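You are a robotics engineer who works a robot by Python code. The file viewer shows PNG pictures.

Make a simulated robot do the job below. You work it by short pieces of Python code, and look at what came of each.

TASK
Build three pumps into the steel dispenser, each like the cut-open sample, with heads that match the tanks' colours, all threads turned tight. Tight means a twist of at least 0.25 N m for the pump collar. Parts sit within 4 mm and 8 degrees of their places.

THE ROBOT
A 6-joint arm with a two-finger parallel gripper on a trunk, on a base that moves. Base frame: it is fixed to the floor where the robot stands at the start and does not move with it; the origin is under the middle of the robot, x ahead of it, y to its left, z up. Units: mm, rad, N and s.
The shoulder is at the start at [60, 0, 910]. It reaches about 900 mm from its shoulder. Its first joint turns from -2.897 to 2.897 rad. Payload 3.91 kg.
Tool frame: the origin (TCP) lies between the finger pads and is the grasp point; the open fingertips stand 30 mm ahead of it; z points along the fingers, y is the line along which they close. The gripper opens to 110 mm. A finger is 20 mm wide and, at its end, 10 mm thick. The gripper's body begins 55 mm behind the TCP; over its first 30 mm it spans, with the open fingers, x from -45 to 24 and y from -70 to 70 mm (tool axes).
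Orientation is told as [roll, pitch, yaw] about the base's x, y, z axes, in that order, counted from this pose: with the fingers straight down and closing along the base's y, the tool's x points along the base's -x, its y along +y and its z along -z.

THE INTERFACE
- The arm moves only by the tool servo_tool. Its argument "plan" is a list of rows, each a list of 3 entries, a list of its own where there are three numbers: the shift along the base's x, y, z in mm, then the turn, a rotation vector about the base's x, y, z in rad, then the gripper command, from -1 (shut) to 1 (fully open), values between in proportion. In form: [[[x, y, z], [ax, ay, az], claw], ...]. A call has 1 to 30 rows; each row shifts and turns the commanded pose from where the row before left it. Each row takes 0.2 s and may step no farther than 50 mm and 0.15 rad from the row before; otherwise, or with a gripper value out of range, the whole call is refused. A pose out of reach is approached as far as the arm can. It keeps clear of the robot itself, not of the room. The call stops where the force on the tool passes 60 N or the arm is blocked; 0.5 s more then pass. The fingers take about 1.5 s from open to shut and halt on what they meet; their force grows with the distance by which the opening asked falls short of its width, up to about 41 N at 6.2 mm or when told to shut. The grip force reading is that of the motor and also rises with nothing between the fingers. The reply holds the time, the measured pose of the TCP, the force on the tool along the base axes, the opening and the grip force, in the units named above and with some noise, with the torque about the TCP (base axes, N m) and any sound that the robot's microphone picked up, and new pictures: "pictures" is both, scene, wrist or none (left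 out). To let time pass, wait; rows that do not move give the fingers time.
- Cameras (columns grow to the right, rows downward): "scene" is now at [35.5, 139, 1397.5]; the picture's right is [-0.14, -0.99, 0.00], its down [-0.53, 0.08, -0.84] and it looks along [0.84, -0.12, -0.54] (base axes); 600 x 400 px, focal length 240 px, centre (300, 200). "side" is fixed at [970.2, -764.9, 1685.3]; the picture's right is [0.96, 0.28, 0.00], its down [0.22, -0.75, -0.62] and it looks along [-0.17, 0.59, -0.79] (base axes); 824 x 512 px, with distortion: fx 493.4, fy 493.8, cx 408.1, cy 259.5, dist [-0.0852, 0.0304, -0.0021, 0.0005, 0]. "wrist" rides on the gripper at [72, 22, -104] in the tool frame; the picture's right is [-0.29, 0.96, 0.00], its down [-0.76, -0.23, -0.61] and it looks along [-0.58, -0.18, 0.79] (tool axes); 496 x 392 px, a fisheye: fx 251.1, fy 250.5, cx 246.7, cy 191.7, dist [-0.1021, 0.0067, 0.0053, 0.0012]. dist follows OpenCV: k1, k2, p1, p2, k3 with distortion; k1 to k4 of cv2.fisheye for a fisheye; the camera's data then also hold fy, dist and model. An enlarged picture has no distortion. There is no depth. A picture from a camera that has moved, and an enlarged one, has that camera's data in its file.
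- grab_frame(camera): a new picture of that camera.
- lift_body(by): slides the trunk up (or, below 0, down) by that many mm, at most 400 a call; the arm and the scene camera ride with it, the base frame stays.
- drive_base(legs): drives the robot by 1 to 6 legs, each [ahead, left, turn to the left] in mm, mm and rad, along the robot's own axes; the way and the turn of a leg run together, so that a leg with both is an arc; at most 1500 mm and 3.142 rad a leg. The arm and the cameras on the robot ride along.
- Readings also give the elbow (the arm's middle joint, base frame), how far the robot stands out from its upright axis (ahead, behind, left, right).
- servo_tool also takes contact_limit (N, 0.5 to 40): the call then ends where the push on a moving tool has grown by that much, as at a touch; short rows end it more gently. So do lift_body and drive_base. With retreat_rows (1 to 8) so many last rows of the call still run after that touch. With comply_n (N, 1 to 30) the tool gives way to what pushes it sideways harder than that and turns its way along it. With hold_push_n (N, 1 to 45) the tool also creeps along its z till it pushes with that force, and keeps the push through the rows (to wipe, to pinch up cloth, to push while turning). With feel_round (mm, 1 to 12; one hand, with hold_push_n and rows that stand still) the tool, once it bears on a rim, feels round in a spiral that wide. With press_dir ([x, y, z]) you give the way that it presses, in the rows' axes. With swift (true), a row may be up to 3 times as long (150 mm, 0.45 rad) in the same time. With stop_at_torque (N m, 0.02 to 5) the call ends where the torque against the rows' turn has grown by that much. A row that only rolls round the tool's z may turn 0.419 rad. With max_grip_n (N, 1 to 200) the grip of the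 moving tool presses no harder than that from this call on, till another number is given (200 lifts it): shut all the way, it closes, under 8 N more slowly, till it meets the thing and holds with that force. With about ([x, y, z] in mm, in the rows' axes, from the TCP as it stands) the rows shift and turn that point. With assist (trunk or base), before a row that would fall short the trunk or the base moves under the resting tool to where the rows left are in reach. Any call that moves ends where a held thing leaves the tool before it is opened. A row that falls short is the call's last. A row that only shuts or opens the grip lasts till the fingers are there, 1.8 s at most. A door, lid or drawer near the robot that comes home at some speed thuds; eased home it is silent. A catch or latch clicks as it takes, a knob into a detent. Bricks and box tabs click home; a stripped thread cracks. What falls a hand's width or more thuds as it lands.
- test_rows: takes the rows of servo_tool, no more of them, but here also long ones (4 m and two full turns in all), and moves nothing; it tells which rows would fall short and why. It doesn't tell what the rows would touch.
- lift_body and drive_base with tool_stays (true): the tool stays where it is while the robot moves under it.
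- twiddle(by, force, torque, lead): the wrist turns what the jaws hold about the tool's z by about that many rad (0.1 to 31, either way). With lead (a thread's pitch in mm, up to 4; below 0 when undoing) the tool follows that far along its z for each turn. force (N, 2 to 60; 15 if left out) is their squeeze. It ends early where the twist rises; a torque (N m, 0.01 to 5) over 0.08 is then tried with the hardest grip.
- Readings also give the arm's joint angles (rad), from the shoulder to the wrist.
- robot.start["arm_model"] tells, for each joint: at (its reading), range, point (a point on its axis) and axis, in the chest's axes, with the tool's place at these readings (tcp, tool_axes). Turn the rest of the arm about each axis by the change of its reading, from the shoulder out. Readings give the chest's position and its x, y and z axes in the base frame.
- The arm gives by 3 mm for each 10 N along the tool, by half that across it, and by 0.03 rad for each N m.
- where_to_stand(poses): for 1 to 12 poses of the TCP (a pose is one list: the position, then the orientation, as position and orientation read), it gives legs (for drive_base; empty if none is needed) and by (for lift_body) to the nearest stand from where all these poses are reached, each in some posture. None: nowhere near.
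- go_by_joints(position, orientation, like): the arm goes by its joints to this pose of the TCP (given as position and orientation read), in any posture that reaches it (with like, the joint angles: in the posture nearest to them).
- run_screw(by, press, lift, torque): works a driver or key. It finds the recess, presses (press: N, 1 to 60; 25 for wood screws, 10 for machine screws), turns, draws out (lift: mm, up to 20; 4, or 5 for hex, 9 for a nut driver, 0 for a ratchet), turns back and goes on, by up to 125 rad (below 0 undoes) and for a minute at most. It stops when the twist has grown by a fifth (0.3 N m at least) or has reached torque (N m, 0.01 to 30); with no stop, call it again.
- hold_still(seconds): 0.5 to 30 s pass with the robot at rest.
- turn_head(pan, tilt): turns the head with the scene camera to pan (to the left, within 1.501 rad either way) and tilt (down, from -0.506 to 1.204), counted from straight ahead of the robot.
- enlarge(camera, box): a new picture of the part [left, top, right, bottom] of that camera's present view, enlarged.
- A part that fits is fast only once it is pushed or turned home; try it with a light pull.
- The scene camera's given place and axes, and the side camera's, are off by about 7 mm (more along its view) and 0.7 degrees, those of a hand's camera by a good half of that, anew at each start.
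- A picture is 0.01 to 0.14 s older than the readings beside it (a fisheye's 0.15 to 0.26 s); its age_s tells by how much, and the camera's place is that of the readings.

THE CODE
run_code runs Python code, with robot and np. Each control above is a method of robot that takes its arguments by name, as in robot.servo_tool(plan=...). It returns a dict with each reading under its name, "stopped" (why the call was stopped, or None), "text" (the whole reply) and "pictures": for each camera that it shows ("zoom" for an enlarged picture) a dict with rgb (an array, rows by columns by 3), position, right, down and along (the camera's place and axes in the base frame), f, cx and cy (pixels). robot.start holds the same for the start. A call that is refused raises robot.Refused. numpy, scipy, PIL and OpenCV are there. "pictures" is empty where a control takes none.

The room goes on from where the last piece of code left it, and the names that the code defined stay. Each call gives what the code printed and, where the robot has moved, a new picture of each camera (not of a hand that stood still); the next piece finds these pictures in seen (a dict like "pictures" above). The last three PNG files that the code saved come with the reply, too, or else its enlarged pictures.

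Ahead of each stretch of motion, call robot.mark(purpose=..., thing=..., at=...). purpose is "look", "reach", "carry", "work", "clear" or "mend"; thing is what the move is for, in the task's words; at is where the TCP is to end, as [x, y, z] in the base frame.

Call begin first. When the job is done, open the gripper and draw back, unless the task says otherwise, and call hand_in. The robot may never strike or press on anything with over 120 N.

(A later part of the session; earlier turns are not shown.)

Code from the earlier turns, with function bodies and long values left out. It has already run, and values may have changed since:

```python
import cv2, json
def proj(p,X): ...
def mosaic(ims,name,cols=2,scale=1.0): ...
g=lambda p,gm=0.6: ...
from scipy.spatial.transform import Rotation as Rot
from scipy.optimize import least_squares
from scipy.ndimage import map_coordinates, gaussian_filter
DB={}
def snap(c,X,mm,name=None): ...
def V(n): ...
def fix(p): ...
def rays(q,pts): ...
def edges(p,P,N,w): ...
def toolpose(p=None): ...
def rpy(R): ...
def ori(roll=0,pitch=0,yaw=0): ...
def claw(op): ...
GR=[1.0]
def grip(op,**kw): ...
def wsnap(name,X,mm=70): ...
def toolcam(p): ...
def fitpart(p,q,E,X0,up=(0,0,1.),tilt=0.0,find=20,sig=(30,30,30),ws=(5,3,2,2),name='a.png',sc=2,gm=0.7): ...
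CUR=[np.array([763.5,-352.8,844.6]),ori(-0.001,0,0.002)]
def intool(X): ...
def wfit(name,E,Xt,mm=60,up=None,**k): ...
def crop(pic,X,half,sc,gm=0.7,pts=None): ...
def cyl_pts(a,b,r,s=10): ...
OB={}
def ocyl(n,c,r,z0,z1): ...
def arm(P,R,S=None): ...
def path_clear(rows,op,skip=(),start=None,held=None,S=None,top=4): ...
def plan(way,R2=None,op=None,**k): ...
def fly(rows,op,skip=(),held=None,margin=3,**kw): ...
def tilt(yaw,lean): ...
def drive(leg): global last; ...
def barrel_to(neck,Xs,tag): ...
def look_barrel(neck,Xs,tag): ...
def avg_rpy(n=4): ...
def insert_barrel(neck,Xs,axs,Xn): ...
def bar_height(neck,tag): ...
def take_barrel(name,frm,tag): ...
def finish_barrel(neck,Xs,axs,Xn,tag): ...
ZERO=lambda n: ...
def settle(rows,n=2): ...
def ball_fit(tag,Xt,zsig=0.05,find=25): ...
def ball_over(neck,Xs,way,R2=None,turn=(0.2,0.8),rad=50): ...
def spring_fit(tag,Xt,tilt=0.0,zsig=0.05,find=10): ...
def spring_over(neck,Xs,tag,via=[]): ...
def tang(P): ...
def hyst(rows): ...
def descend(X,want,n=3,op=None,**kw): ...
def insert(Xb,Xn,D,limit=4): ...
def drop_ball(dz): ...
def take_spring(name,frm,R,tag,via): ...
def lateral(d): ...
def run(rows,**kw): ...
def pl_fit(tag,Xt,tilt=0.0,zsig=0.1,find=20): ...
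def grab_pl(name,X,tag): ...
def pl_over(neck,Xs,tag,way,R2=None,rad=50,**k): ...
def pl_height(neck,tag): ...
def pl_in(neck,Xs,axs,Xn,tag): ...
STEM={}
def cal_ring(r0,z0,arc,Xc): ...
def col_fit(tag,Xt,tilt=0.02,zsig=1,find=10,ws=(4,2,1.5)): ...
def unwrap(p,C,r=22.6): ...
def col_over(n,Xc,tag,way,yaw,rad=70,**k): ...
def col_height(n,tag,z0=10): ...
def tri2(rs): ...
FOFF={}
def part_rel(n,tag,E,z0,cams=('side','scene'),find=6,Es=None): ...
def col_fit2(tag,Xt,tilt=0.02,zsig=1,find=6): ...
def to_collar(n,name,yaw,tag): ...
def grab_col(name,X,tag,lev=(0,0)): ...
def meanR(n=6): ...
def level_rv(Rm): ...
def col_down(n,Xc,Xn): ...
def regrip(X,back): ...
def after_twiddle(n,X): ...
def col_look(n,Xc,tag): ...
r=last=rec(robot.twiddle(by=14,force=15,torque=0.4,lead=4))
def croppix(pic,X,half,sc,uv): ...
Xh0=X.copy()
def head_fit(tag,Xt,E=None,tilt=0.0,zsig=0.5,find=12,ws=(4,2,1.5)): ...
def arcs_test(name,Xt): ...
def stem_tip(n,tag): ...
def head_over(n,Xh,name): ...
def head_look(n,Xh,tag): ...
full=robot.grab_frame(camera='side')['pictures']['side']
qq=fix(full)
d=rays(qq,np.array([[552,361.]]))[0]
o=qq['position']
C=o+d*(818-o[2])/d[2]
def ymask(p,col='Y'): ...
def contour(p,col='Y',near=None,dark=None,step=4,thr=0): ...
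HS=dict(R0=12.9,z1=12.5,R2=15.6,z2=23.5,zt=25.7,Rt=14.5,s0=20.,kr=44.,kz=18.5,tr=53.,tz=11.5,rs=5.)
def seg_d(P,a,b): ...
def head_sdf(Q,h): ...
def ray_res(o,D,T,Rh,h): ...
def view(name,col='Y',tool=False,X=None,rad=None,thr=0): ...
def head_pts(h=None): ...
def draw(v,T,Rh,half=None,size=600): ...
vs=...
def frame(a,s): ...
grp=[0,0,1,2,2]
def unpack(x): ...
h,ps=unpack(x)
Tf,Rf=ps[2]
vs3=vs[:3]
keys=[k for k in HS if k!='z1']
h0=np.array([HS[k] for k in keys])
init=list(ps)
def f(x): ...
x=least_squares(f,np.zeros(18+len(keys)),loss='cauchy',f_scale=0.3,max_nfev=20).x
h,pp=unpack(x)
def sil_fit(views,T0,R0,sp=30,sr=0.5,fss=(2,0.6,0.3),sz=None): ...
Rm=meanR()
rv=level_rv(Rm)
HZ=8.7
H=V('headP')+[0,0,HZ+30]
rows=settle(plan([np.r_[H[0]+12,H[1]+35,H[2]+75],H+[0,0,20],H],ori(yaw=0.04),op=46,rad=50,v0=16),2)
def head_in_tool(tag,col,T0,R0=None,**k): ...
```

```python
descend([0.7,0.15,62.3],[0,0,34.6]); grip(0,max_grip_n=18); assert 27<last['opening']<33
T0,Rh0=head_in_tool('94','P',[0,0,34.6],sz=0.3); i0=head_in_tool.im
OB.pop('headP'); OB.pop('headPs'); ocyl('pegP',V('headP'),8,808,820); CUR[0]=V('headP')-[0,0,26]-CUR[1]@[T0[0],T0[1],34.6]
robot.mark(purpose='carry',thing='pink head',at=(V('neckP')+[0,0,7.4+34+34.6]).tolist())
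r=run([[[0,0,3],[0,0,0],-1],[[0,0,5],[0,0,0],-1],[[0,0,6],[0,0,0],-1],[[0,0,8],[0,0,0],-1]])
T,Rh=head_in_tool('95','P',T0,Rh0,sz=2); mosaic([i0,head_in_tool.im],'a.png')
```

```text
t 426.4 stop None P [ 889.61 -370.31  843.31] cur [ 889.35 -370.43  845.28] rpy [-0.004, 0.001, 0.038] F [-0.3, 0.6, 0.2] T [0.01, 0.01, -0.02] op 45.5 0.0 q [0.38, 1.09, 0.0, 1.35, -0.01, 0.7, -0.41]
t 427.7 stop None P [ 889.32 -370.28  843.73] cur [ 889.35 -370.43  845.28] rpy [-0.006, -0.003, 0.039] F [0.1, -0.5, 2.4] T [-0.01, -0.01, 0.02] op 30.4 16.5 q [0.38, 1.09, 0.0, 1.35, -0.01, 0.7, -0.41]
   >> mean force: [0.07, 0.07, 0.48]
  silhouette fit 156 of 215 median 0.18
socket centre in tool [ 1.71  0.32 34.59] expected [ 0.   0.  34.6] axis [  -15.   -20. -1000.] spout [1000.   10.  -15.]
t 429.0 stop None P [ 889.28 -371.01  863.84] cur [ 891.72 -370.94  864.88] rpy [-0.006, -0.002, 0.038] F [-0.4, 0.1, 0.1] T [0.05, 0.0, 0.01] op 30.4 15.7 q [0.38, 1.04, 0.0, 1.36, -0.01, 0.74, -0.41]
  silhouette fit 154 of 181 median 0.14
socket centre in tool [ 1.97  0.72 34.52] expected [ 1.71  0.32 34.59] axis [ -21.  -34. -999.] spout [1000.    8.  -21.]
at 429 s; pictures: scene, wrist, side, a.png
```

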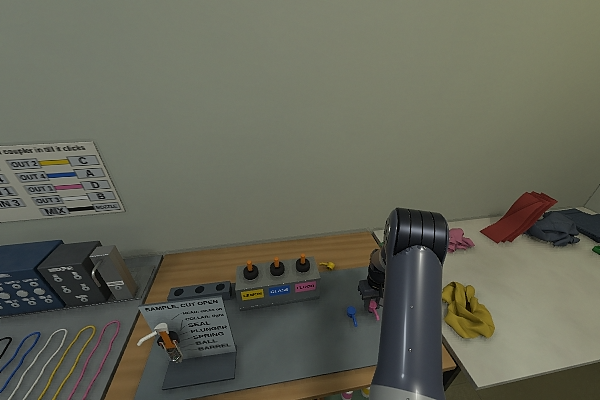

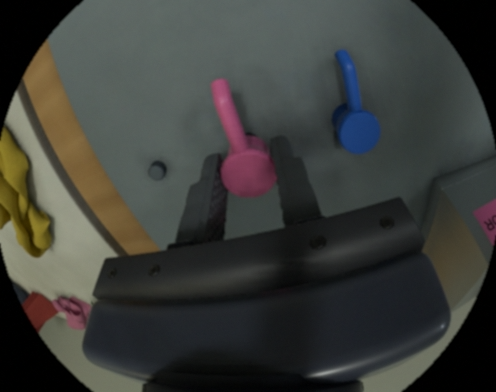

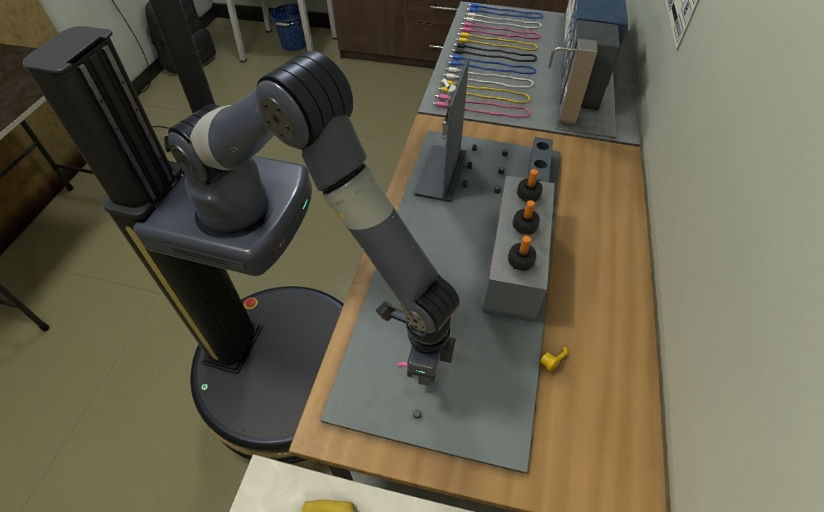

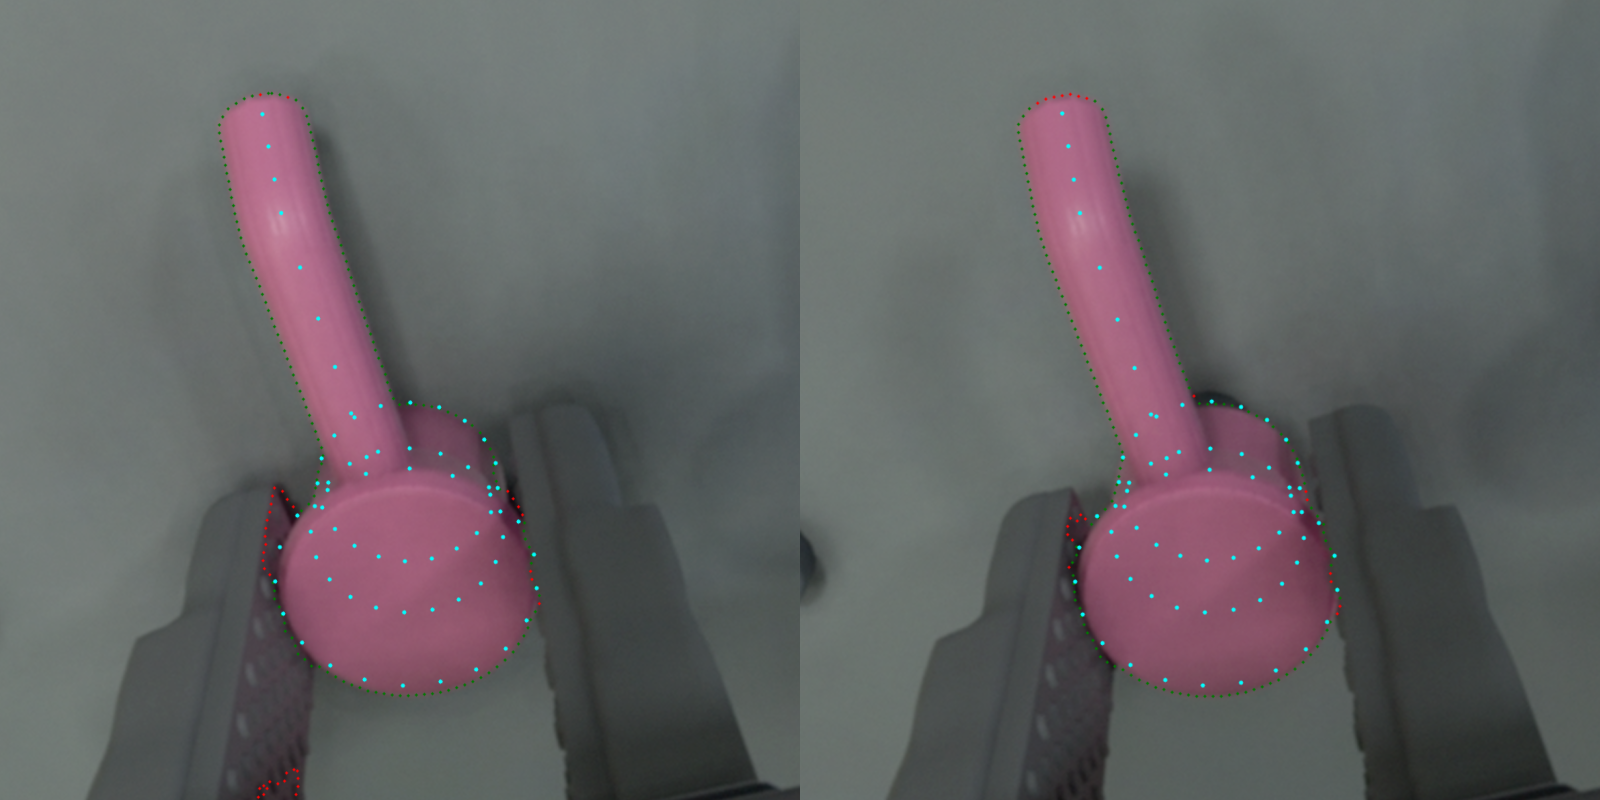

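```python
def held_pts(T,Rh): return T+np.vstack([cyl_pts([0,0,0],[0,0,12],13),cyl_pts([0,0,20],[0,0,27],16),cyl_pts([16,0,20],[45,0,20],5),cyl_pts([45,0,20],[53,0,11],5)])@Rh.T
def head_look(n,col,T,Rh,tag):
    N=V('neck'+n)+[0,0,7.4]
    T,Rh=head_in_tool(tag,col,T,Rh,sz=2); i1=head_in_tool.im
    Rm=meanR(); Tw=CUR[0]+CUR[1]@T; M=Tw+[-10,0,5]
    snap('side',M,70,'s'+tag); snap('scene',M,70,'c'+tag); vs=[]
    for cam,nm in [('side','s'),('scene','c')]:
        v=view(nm+tag,col,X=Tw+[0,0,14],rad=70 if cam=='side' else 40,thr=THR[col]); v['o']=v['o']-FOFF[n,cam]; v['q']=dict(v['q'],position=v['o']); vs.append(v)
    Tw,Rw=sil_fit(vs,Tw,Rm@Rh,sr=0.03); print('socket rel. flange',Tw-N,'stem tip',STEM[n],'axis',(Rw[:,2]*1000).round(0),'spout yaw',np.arctan2(-Rw[1,0],-Rw[0,0]).round(3))
    mosaic([i1]+[draw(v,Tw,Rw,size=800) for v in vs],'a.png',3,0.75); return T,Rh,Tw-N
THR={'P':0.03,'Y':0.08,'B':0.0}
T=np.array([1.3,0.2,34.6]); N=V('neckP')+[0,0,7.4]; R2=ori(yaw=0.045); H=N+np.r_[STEM['P'][:2],53]-R2@T; P=CUR[0].copy()
rows=settle(plan([P+[0,0,45],np.r_[H[0]-35,H[1]-75,H[2]+10],np.r_[H[0]-3,H[1]-8,H[2]+10],H],R2,rad=60,v0=12,vmax=30),2)
fly(rows,31,held=held_pts(T,Rh))
T,Rh,o=head_look('P','P',T,Rh,'96')
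```

```text
clearance [(6.1, 'held', 'stemP', 12), (10.9, 'finger', 'stemP', 12), (20.1, 'held', 'pegP', 0), (24.2, 'finger', 'pegP', 0)]
t 432.7 stop None P [1015.15 -136.44 1040.76] cur [1016.49 -136.47 1041.13] rpy [-0.0, -0.005, 0.046] F [-0.4, 0.1, -0.3] T [-0.01, -0.01, 0.0] op 30.4 16.1 q [-0.07, 0.95, 0.0, 0.89, 0.0, 1.3, 0.04]
   >> mean force: [-0.07, 0.11, -0.37]
  silhouette fit 151 of 229 median 0.3
socket centre in tool [ 3.25  0.68 34.17] expected [ 1.3  0.2 34.6] axis [-106.  -37. -994.] spout [ 994.   24. -106.]
  silhouette fit 104 of 199 median 0.43
socket rel. flange [-2.05  0.91 51.66] stem tip [-0.75  0.05 44.89] axis [  0. -43. 999.] spout yaw 0.052
at 433 s; pictures: scene, wrist, side, a.png
```

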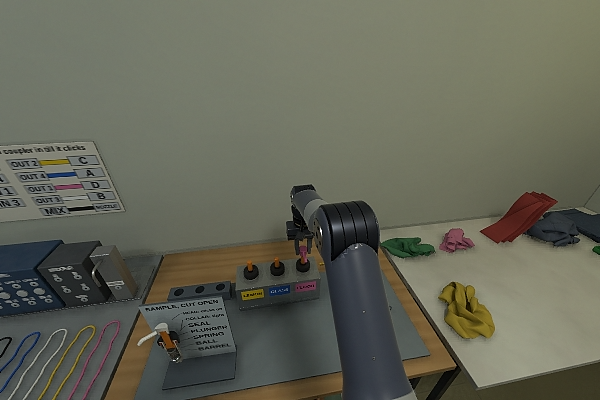

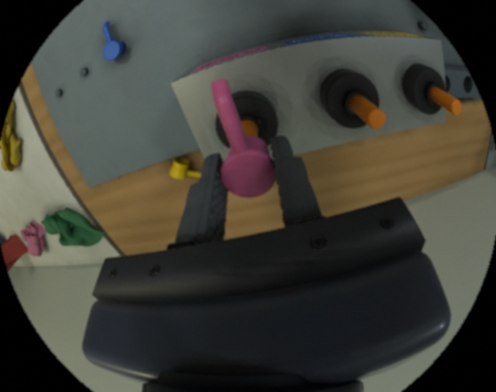

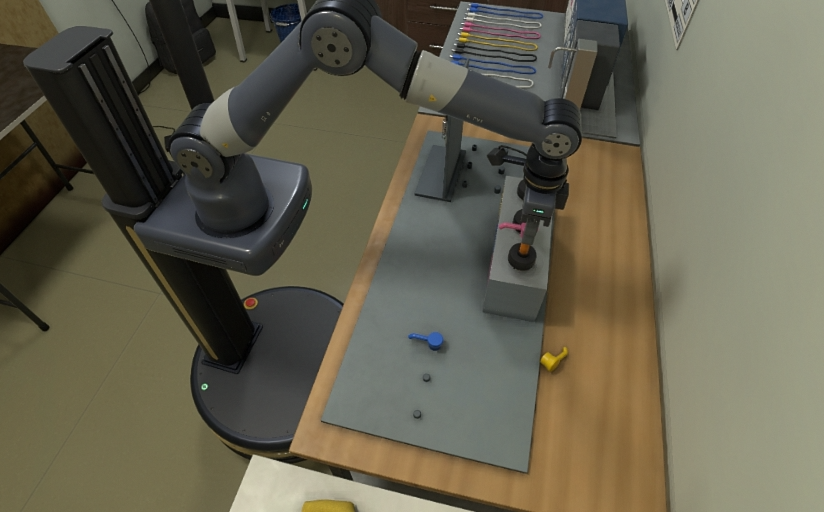

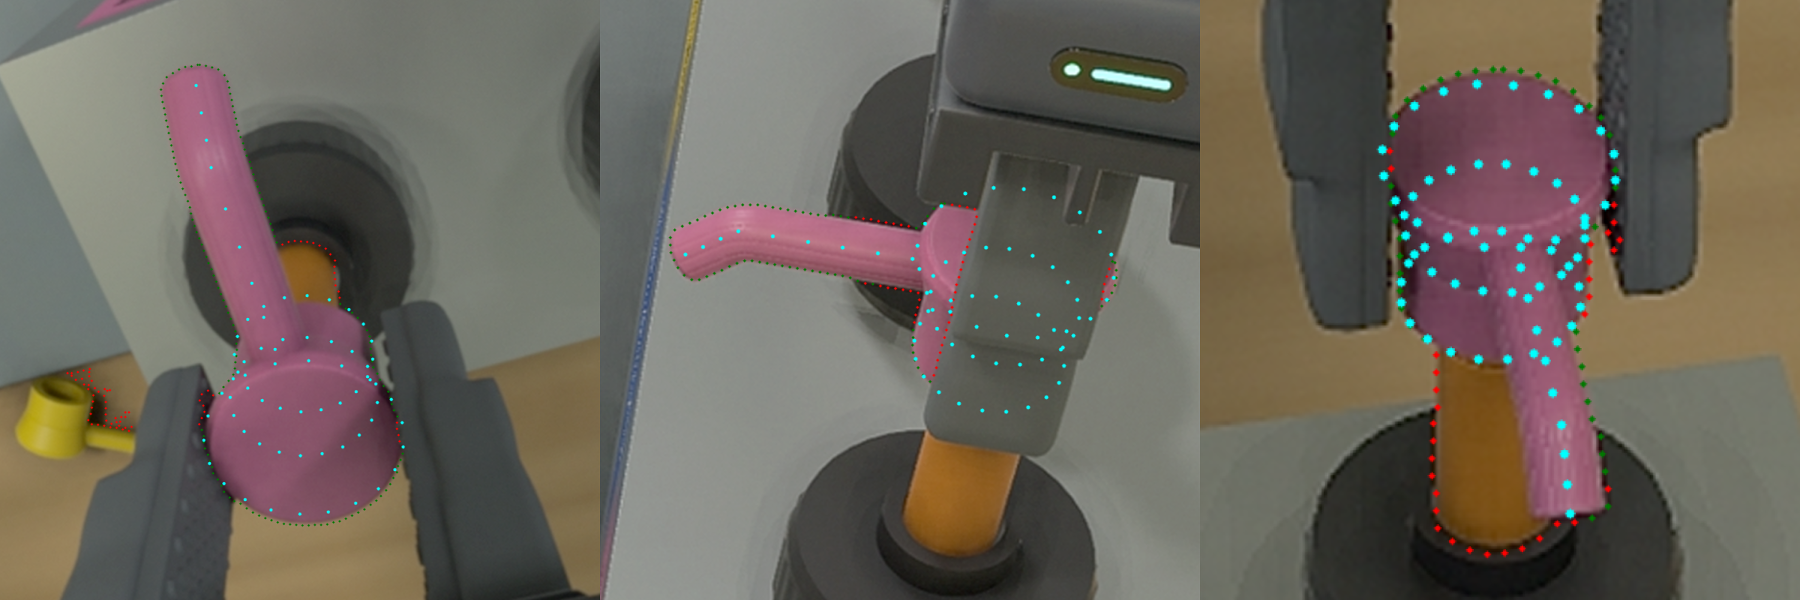

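```python
def ymask(p,col='Y'):
    im=gaussian_filter(p['rgb'].astype(float),(0.7,0.7,0)); R_,G_,B_=im[...,0],im[...,1],im[...,2]
    if col=='Y': return np.minimum((G_-B_)/(G_+B_+1)-0.42,0.16-(R_-G_)/(R_+G_+1))
    if col=='P': return np.minimum((R_-G_)/(R_+G_+1)-0.11,(B_-G_)/(B_+G_+1)-0.03)
    if col=='B': return (B_-R_)/(R_+B_+1)-0.27
def contour(p,col='Y',near=None,dark=None,step=3,thr=0):
    m=ymask(p,col); M=(cv2.resize(m,None,fx=3,fy=3,interpolation=cv2.INTER_LINEAR)>0).astype(np.uint8)
    M=cv2.morphologyEx(M,cv2.MORPH_OPEN,np.ones((9,9),np.uint8)); M=cv2.morphologyEx(M,cv2.MORPH_CLOSE,np.ones((7,7),np.uint8))
    cs,_=cv2.findContours(M,cv2.RETR_EXTERNAL,cv2.CHAIN_APPROX_NONE); out=[]
    for c in cs:
        if cv2.contourArea(c)<600: continue
        c=gaussian_filter((c[:,0]+0.5)/3,(5,0),mode='wrap'); t=np.roll(c,-3,0)-np.roll(c,3,0); t/=np.linalg.norm(t,axis=1)[:,None]+1e-9
        c=c[::step*3]; t=t[::step*3]
        if near is not None and np.linalg.norm(c-near[0],axis=1).min()>near[1]: continue
        e,ok=edges(p,c,np.stack([t[:,1],-t[:,0]],1),2); out.append(e[ok])
    return np.vstack(out)
# shape again with the sharper edges: yellow and pink upright views
vsU=[view('shY',X=V('headY'),rad=80),view('chY',X=V('headY'),rad=80),view('w88',tool=True,X=Xh0,rad=120),view('w93','P',tool=True,X=[0,0,40],rad=120)]
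grp=[0,0,1,2]; init=[pp[0],pp[1],(np.array([0.7,0.2,62.3]),frame([0,0,-1],[1,0,0]))]; keys=[k for k in HS if k!='z1']; h0=np.array([HS[k] for k in keys])
def f(x):
    h,q_=unpack(x); h['z1']=12.5; return np.concatenate([ray_res(v['o'],v['D'],*q_[k],h) for v,k in zip(vsU,grp)]+[x[18:]*0.3,np.repeat(np.r_[x[3:5],x[9:11],x[15:17]],9)])
x=least_squares(f,np.zeros(18+len(keys)),loss='cauchy',f_scale=0.3,max_nfev=25).x; h,pp=unpack(x); HS.update(h); print({k:round(float(v),2) for k,v in HS.items()},[a[0] for a in pp],np.median(np.abs(f(x))))
ims=[]
for nm in ['w94','w95','w96']:
    v=view(nm,'P',tool=True,X=[0,0,14],rad=130); T,Rh=sil_fit([v],[1,0,34.6],frame([0,0,-1],[1,0,0]),sz=1); print(nm,T,(Rh[:,2]*1000).round(0),(Rh[:,0]*1000).round(0))
ims.append(draw(v,T,Rh))
def head_world(n,col,Tw,Rw,tag,new=True,sr=0.02):
    N=V('neck'+n)+[0,0,7.4]; M=Tw+[-10,0,5]; vs=[]
    if new: snap('side',M,70,'s'+tag); snap('scene',M,70,'c'+tag)
    for cam,nm in [('side','s'),('scene','c')]:
        try: v=view(nm+tag,col,X=Tw+[0,0,14],rad=90 if cam=='side' else 45)
        except ValueError: continue
        v['o']=v['o']-FOFF[n,cam]; v['q']=dict(v['q'],position=v['o']); vs.append(v)
    Tw,Rw=sil_fit(vs,Tw,Rw,sr=sr); print('socket rel. flange',Tw-N,'stem tip',STEM[n],'axis',(Rw[:,2]*1000).round(0),'spout yaw',np.arctan2(-Rw[1,0],-Rw[0,0]).round(3))
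    head_world.ims=[draw(v,Tw,Rw) for v in vs]; return Tw-N,Rw
o,Rw=head_world('P','P',CUR[0]+CUR[1]@T,meanR()@Rh,'96',new=False,sr=0.2)
mosaic(ims+head_world.ims,'a.png',3)
N=V('neckP')+[0,0,7.4]; Xb,_=wfit('w96c',[(26.53,-20.48,(np.pi-1.3,np.pi-0.3)),(25.4,0,(np.pi-1.4,np.pi-0.3))],intool(N+[0,0,3.5]),mm=70,find=10,sig=(30,30,0.5)); mosaic([fitpart.im],'b.png',1,0.7)
print('socket from collar axis (base)',meanR()@(T-Xb))
```

```text
{'R0': 12.57, 'z1': 12.5, 'R2': 15.84, 'z2': 23.61, 'zt': 26.95, 'Rt': 14.89, 's0': 19.99, 'kr': 44.0, 'kz': 19.94, 'tr': 51.71, 'tz': 12.14, 'rs': 4.73} [array([ 892.49, -445.71,  808.06]), array([-0.72, -1.32, 64.1 ]), array([ 0.81,  0.23, 61.27])] 0.04153431833866969
  silhouette fit 194 of 246 median 0.06
w94 [ 0.43  0.17 35.8 ] [    4.    -7. -1000.] [1000.   -2.    5.]
  silhouette fit 194 of 225 median 0.06
w95 [ 0.4   0.6  35.93] [   -0.   -29. -1000.] [1000.   -3.    0.]
  silhouette fit 205 of 226 median 0.08
w96 [ 0.63  0.18 35.97] [  -13.   -10. -1000.] [1000.    2.  -13.]
  silhouette fit 192 of 236 median 0.1
socket rel. flange [-1.9   0.55 51.43] stem tip [-0.75  0.05 44.89] axis [  -2.   -9. 1000.] spout yaw 0.049
w96c in tool [ 2.16 -0.58 83.99] expected [ 0.55  0.11 84.1 ] axis [   -0.    -0. -1000.] (57, 79, 0.53)
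socket from collar axis (base) [ 1.26  0.84 48.03]
at 433 s; pictures: a.png, b.png
```

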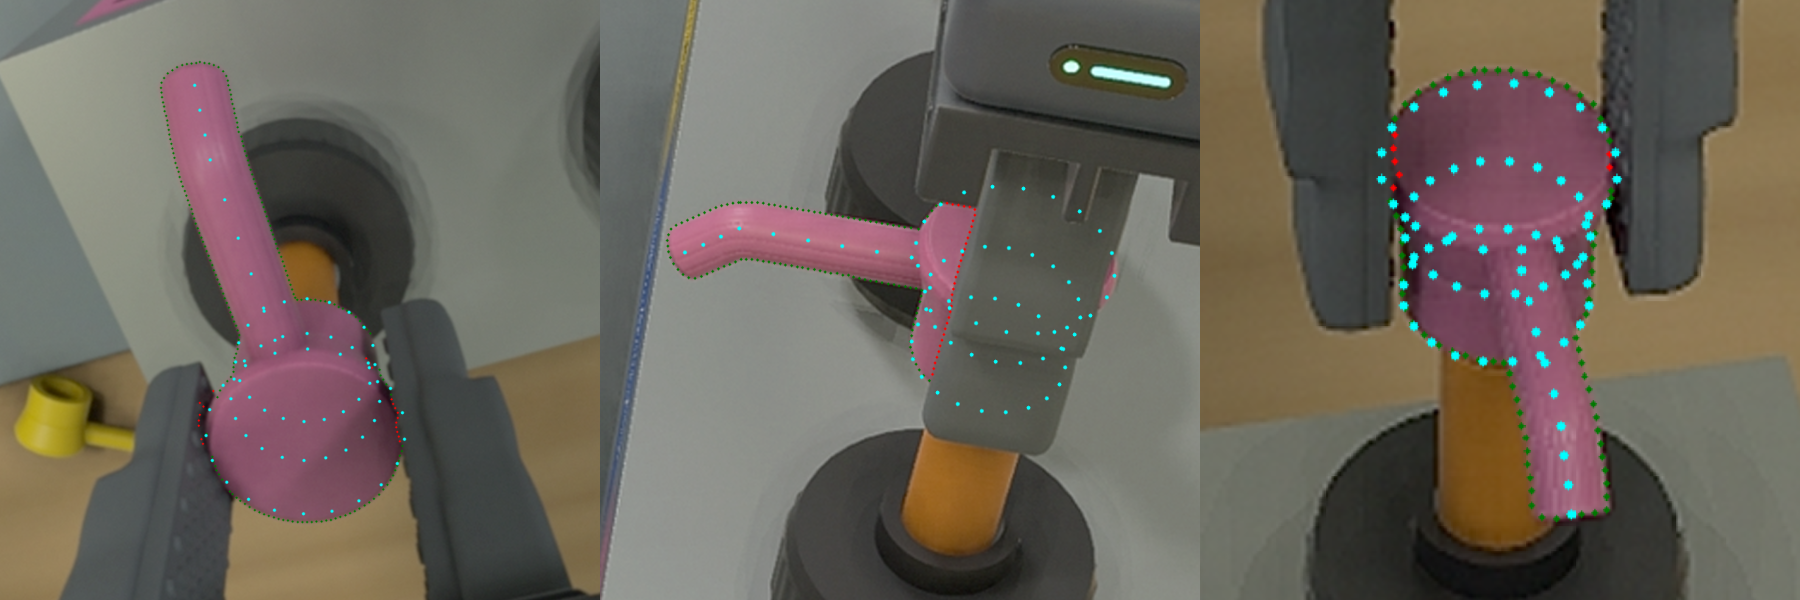

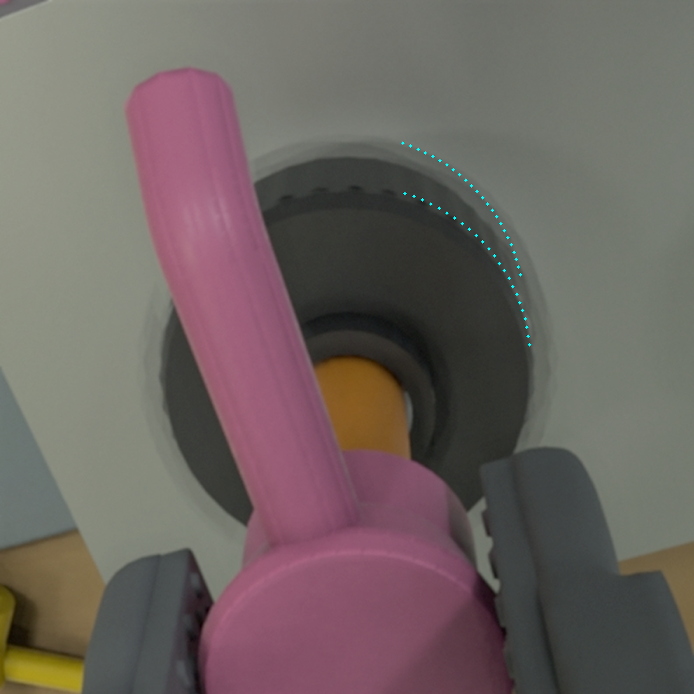

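```python
r=run([[[0.6,-0.1,-4],[0,0,0],-1],[[0,0,-8],[0,0,0],-1],[[0,0,-8],[0,0,0],-1]],contact_limit=3); print(r['text'])
o,Rw=head_world('P','P',CUR[0]+CUR[1]@T,Rw,'97',sr=0.2); ims=head_world.ims
T1,Rh1=head_in_tool('97','P',T,Rh,sz=1); mosaic([cv2.resize(head_in_tool.im,(600,600))]+ims,'a.png',3)
```

```text
t 434.1 stop stopped in row 3: the force on the tool changed by as much as was asked; the commanded pose now lies on the row's line, as far along as the tool got P [1014.92 -136.76 1031.8 ] cur [1014.92 -136.76 1031.8 ] rpy [-0.001, -0.003, 0.047] F [-0.2, 0.8, -0.4] T [-0.01, 0.0, 0.01] op 30.4 16.0 q [-0.07, 0.96, 0.0, 0.9, 0.0, 1.28, 0.04]
   >> stopped in row 3: the force on the tool changed by as much as was asked; the commanded pose now lies on the row's line, as far along as the tool got
clock: 434.1
position: [1016.0, -136.6, 1030.7]
orientation: [0.0, -0.002, 0.044]
force: [-0.2, 0.8, -0.4]
wrist_torque: [-0.01, 0.0, 0.01]
opening: 30.4
grip_force: 16.0
joint angles: [-0.072, 0.963, 0.0, 0.895, 0.0, 1.279, 0.035]
elbow: [702.6, -160.6, 1360.8]
joints allow a turn about the tool's z of: [2.967, -2.967]
trunk travel left (down, up): [-569.0, 21.0]
robot x, y, heading: [359.1, -183.9, 0.01]
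stands out: [701.0, 296.0, 296.0, 296.0]
chest position: [361.5, -184.2, 1129.2]
chest axes: [[1.0, 0.0078, -0.0012], [-0.0078, 1.0, -0.0006], [0.0012, 0.0006, 1.0]]
head pan, tilt: [-0.145, 0.565]
stopped in row 3: the force on the tool changed by as much as was asked; the commanded pose now lies on the row's line, as far along as the tool got
  silhouette fit 194 of 238 median 0.11
socket rel. flange [-1.31 -0.25 41.68] stem tip [-0.75  0.05 44.89] axis [ -11.  -17. 1000.] spout yaw 0.051
  silhouette fit 206 of 229 median 0.07
socket centre in tool [ 0.46  0.27 35.99] expected [ 0.63  0.18 35.97] axis [   -6.   -16. -1000.] spout [1000.    3.   -6.]
at 434 s; pictures: scene, wrist, side, a.png
```

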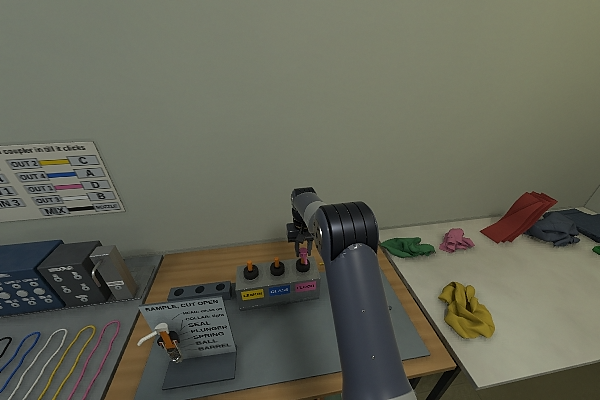

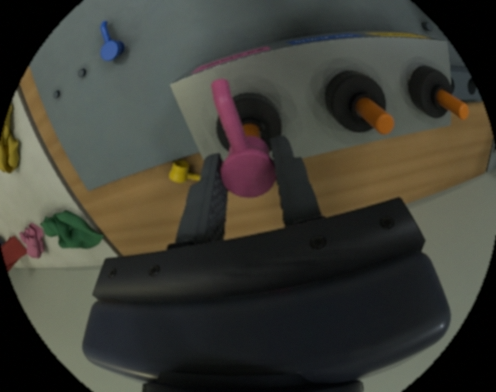

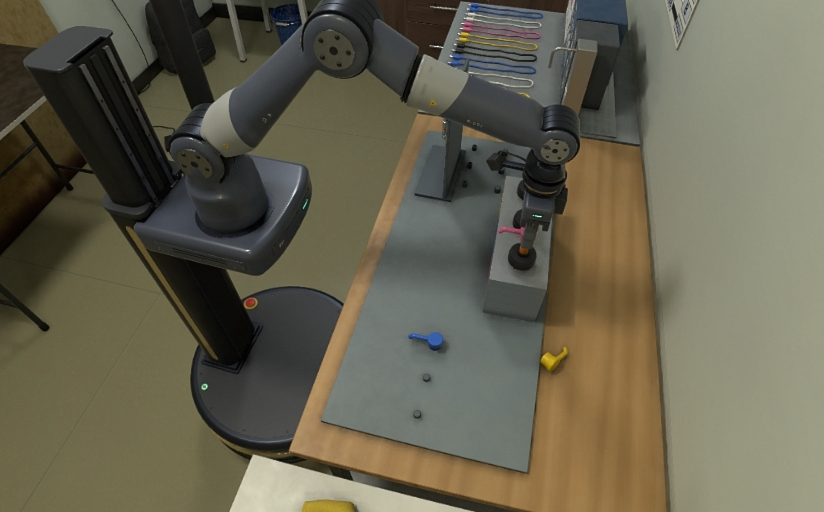

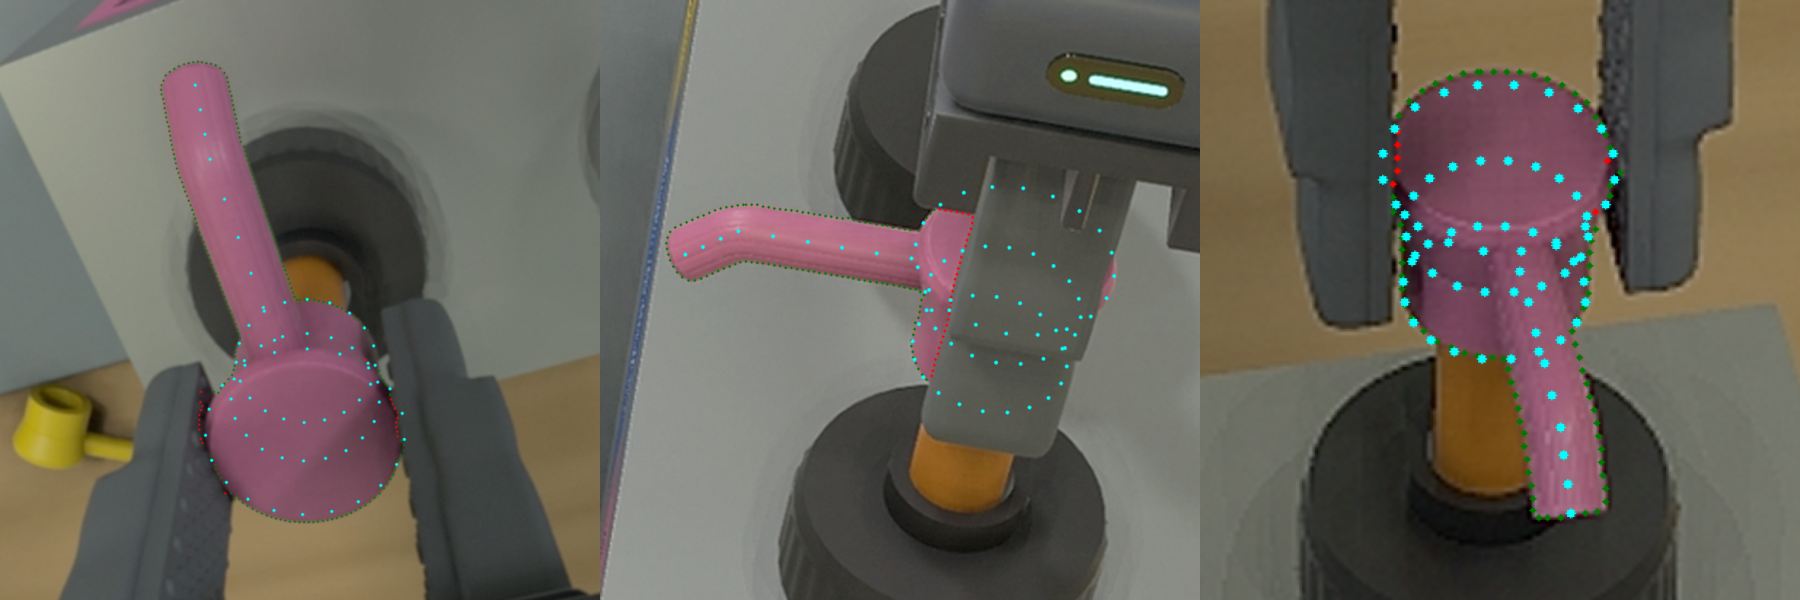

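```python
robot.mark(purpose='work',thing='pink head',at=(V('neckP')+[0,0,7.4+20+36]).tolist())
r=run([[[0,0,-8],[0,0,0],-1]]*3,contact_limit=28,max_grip_n=32); print(r['text'])
o,Rw=head_world('P','P',toolpose()[0]+CUR[1]@T1,Rw,'98',sr=0.2); ims=head_world.ims
T1,Rh1=head_in_tool('98','P',T1,Rh1,sz=3); mosaic([cv2.resize(head_in_tool.im,(600,600))]+ims,'a.png',3)
```

```text
t 435.3 stop None P [1014.98 -137.21 1021.28] cur [1014.92 -136.76 1007.8 ] rpy [-0.0, -0.012, 0.046] F [-0.8, 0.3, 27.5] T [0.0, 0.05, 0.01] op 30.2 30.7 q [-0.07, 0.98, 0.0, 0.91, 0.0, 1.25, 0.04]
   >> heard: snap
clock: 435.3
position: [1016.7, -136.7, 1021.9]
orientation: [0.0, -0.013, 0.046]
force: [-0.8, 0.3, 27.5]
wrist_torque: [0.0, 0.05, 0.01]
opening: 30.2
grip_force: 30.7
joint angles: [-0.072, 0.977, 0.0, 0.906, 0.0, 1.246, 0.035]
elbow: [704.2, -160.9, 1358.3]
joints allow a turn about the tool's z of: [2.967, -2.967]
trunk travel left (down, up): [-569.0, 21.0]
robot x, y, heading: [359.1, -183.9, 0.01]
stands out: [701.0, 296.0, 296.0, 296.0]
chest position: [360.7, -183.8, 1128.7]
chest axes: [[1.0, 0.0078, 0.0005], [-0.0078, 1.0, -0.0005], [-0.0005, 0.0005, 1.0]]
head pan, tilt: [-0.145, 0.565]
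heard: snap
  silhouette fit 189 of 233 median 0.1
socket rel. flange [-0.55 -0.15 32.13] stem tip [-0.75  0.05 44.89] axis [ -20.  -11. 1000.] spout yaw 0.05
  silhouette fit 208 of 231 median 0.09
socket centre in tool [ 0.57  0.17 35.91] expected [ 0.46  0.27 35.99] axis [   -9.   -13. -1000.] spout [1000.    5.  -10.]
at 435 s; pictures: scene, wrist, side, a.png
```

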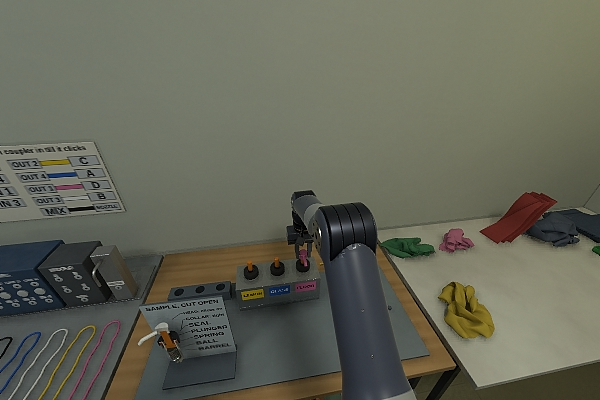

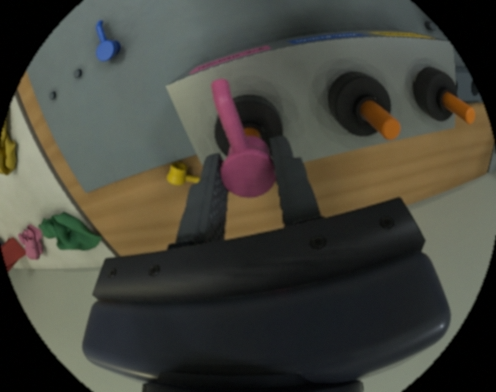

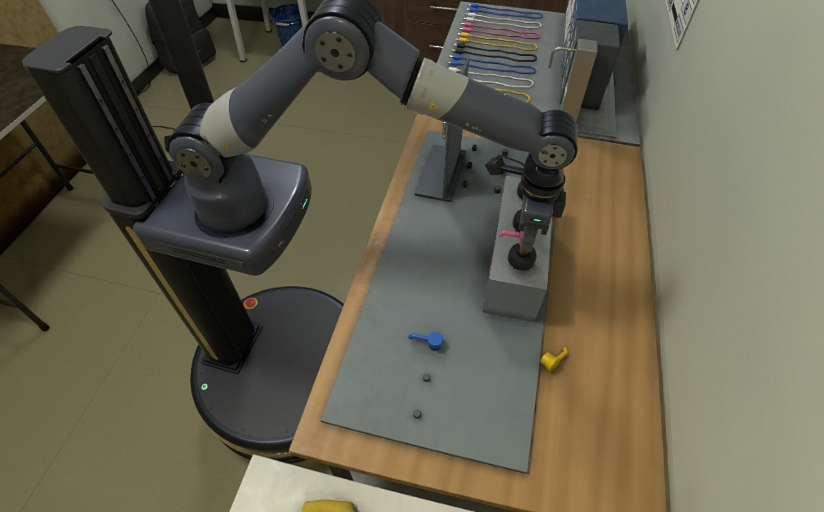

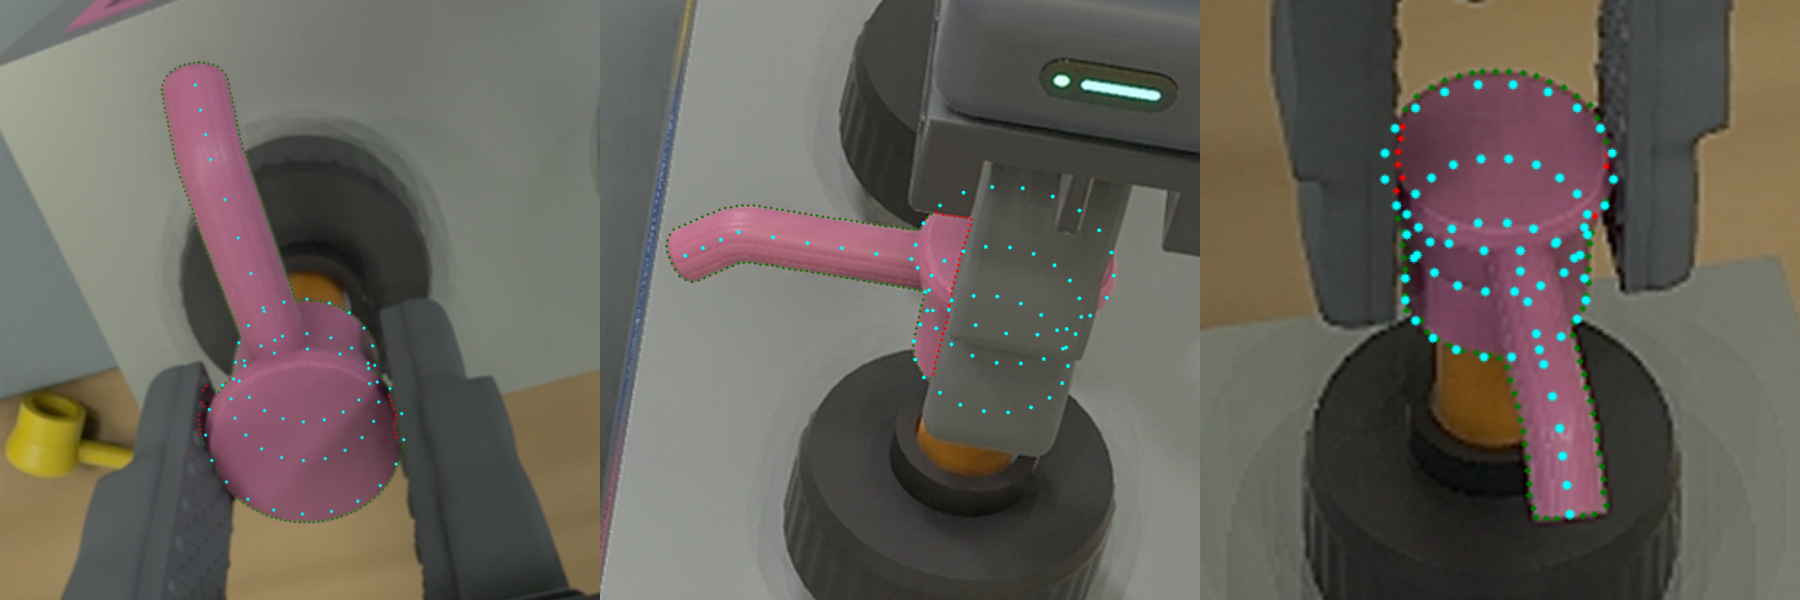

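```python
r=run([[[0,0,8],[0,0,0],-1],[[0,0,5.5],[0,0,0],-1],[[0,0,3],[0,0,0],-1],[[0,0,0],[0,0,0],-1],[[0,0,0],[0,0,0],-1],[[0,0,0],[0,0,0],-1]]); print(r['text'])
o,Rw=head_world('P','P',toolpose()[0]+CUR[1]@T1,Rw,'99',sr=0.2); mosaic(head_world.ims,'a.png',2)
```

```text
t 436.6 stop None P [1013.94 -137.13 1023.27] cur [1014.92 -136.76 1024.3 ] rpy [-0.003, 0.0, 0.046] F [0.2, 0.8, 0.3] T [0.03, 0.02, -0.03] op 30.2 31.4 q [-0.07, 0.97, 0.0, 0.9, 0.0, 1.26, 0.04]
   >> mean force: [-0.27, 0.01, -0.08]
clock: 436.6
position: [1015.9, -136.7, 1024.9]
orientation: [-0.001, 0.002, 0.044]
force: [0.2, 0.8, 0.3]
mean force: [-0.27, 0.01, -0.08]
wrist_torque: [0.03, 0.02, -0.03]
opening: 30.2
grip_force: 31.4
joint angles: [-0.072, 0.972, 0.0, 0.902, 0.0, 1.265, 0.035]
elbow: [703.3, -163.4, 1357.5]
joints allow a turn about the tool's z of: [2.967, -2.967]
trunk travel left (down, up): [-569.0, 21.0]
robot x, y, heading: [359.1, -183.9, 0.01]
stands out: [701.0, 296.0, 296.0, 296.0]
chest position: [361.5, -184.5, 1128.5]
chest axes: [[1.0, 0.0078, -0.0012], [-0.0078, 1.0, -0.0006], [0.0012, 0.0006, 1.0]]
head pan, tilt: [-0.145, 0.565]
  silhouette fit 186 of 232 median 0.11
socket rel. flange [-1.78 -0.45 34.54] stem tip [-0.75  0.05 44.89] axis [ -10.  -10. 1000.] spout yaw 0.05
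at 437 s; pictures: scene, wrist, side, a.png
```

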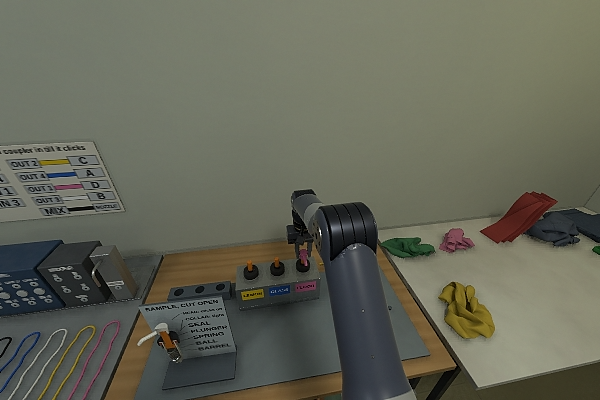

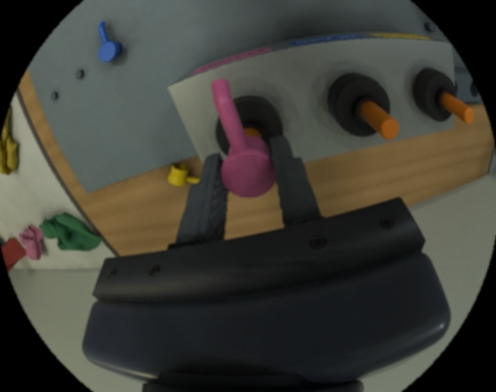

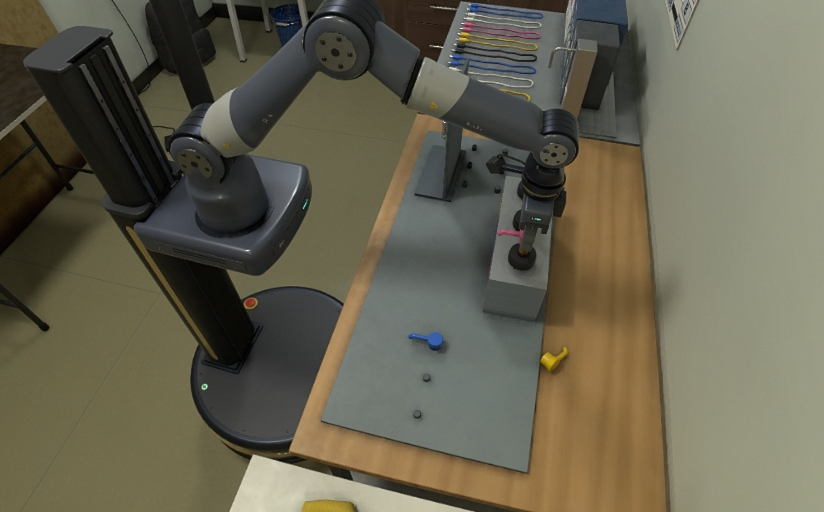

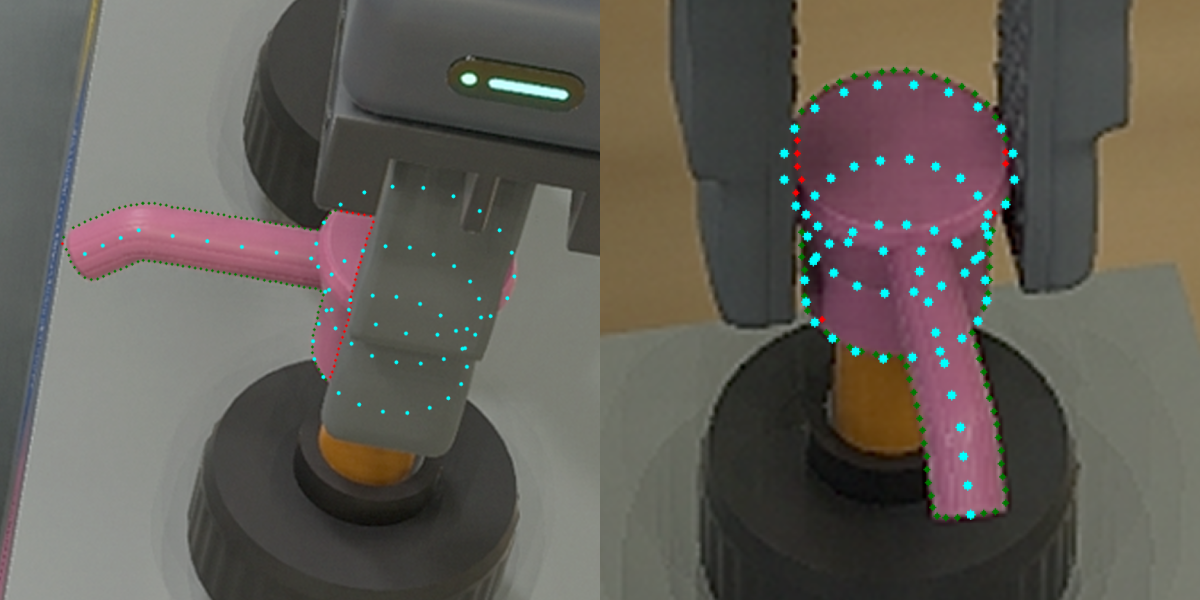

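```python
r=run([[[0,0,11],[0,0,0],-1]]*2,contact_limit=4); print(r['text'])
o,Rw=head_world('P','P',toolpose()[0]+CUR[1]@T1,Rw,'100',sr=0.2); mosaic(head_world.ims,'a.png',2)
```

```text
t 438.2 stop stopped in row 2: the force on the tool changed by as much as was asked; the commanded pose now lies on the row's line, as far along as the tool got P [1015.14 -136.15 1039.8 ] cur [1015.14 -136.15 1039.8 ] rpy [-0.001, -0.004, 0.045] F [0.5, -0.5, -0.4] T [0.0, -0.05, 0.05] op 30.2 30.9 q [-0.07, 0.95, 0.0, 0.89, -0.0, 1.3, 0.04]
   >> stopped in row 2: the force on the tool changed by as much as was asked; the commanded pose now lies on the row's line, as far along as the tool got
clock: 438.2
position: [1015.8, -136.2, 1040.3]
orientation: [-0.002, -0.004, 0.041]
force: [0.5, -0.5, -0.4]
wrist_torque: [0.0, -0.05, 0.05]
opening: 30.2
grip_force: 30.9
joint angles: [-0.073, 0.953, 0.0, 0.887, -0.002, 1.299, 0.037]
elbow: [699.6, -160.1, 1364.4]
joints allow a turn about the tool's z of: [2.967, -2.967]
trunk travel left (down, up): [-569.0, 21.0]
robot x, y, heading: [359.1, -183.9, 0.01]
stands out: [701.0, 296.0, 296.0, 296.0]
chest position: [361.5, -184.5, 1128.6]
chest axes: [[1.0, 0.0078, -0.0013], [-0.0078, 1.0, -0.0006], [0.0013, 0.0006, 1.0]]
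head pan, tilt: [-0.145, 0.565]
stopped in row 2: the force on the tool changed by as much as was asked; the commanded pose now lies on the row's line, as far along as the tool got
  silhouette fit 189 of 237 median 0.13
socket rel. flange [-1.43  0.52 51.05] stem tip [-0.75  0.05 44.89] axis [ -14.  -19. 1000.] spout yaw 0.047
at 438 s; pictures: scene, wrist, side, a.png
```

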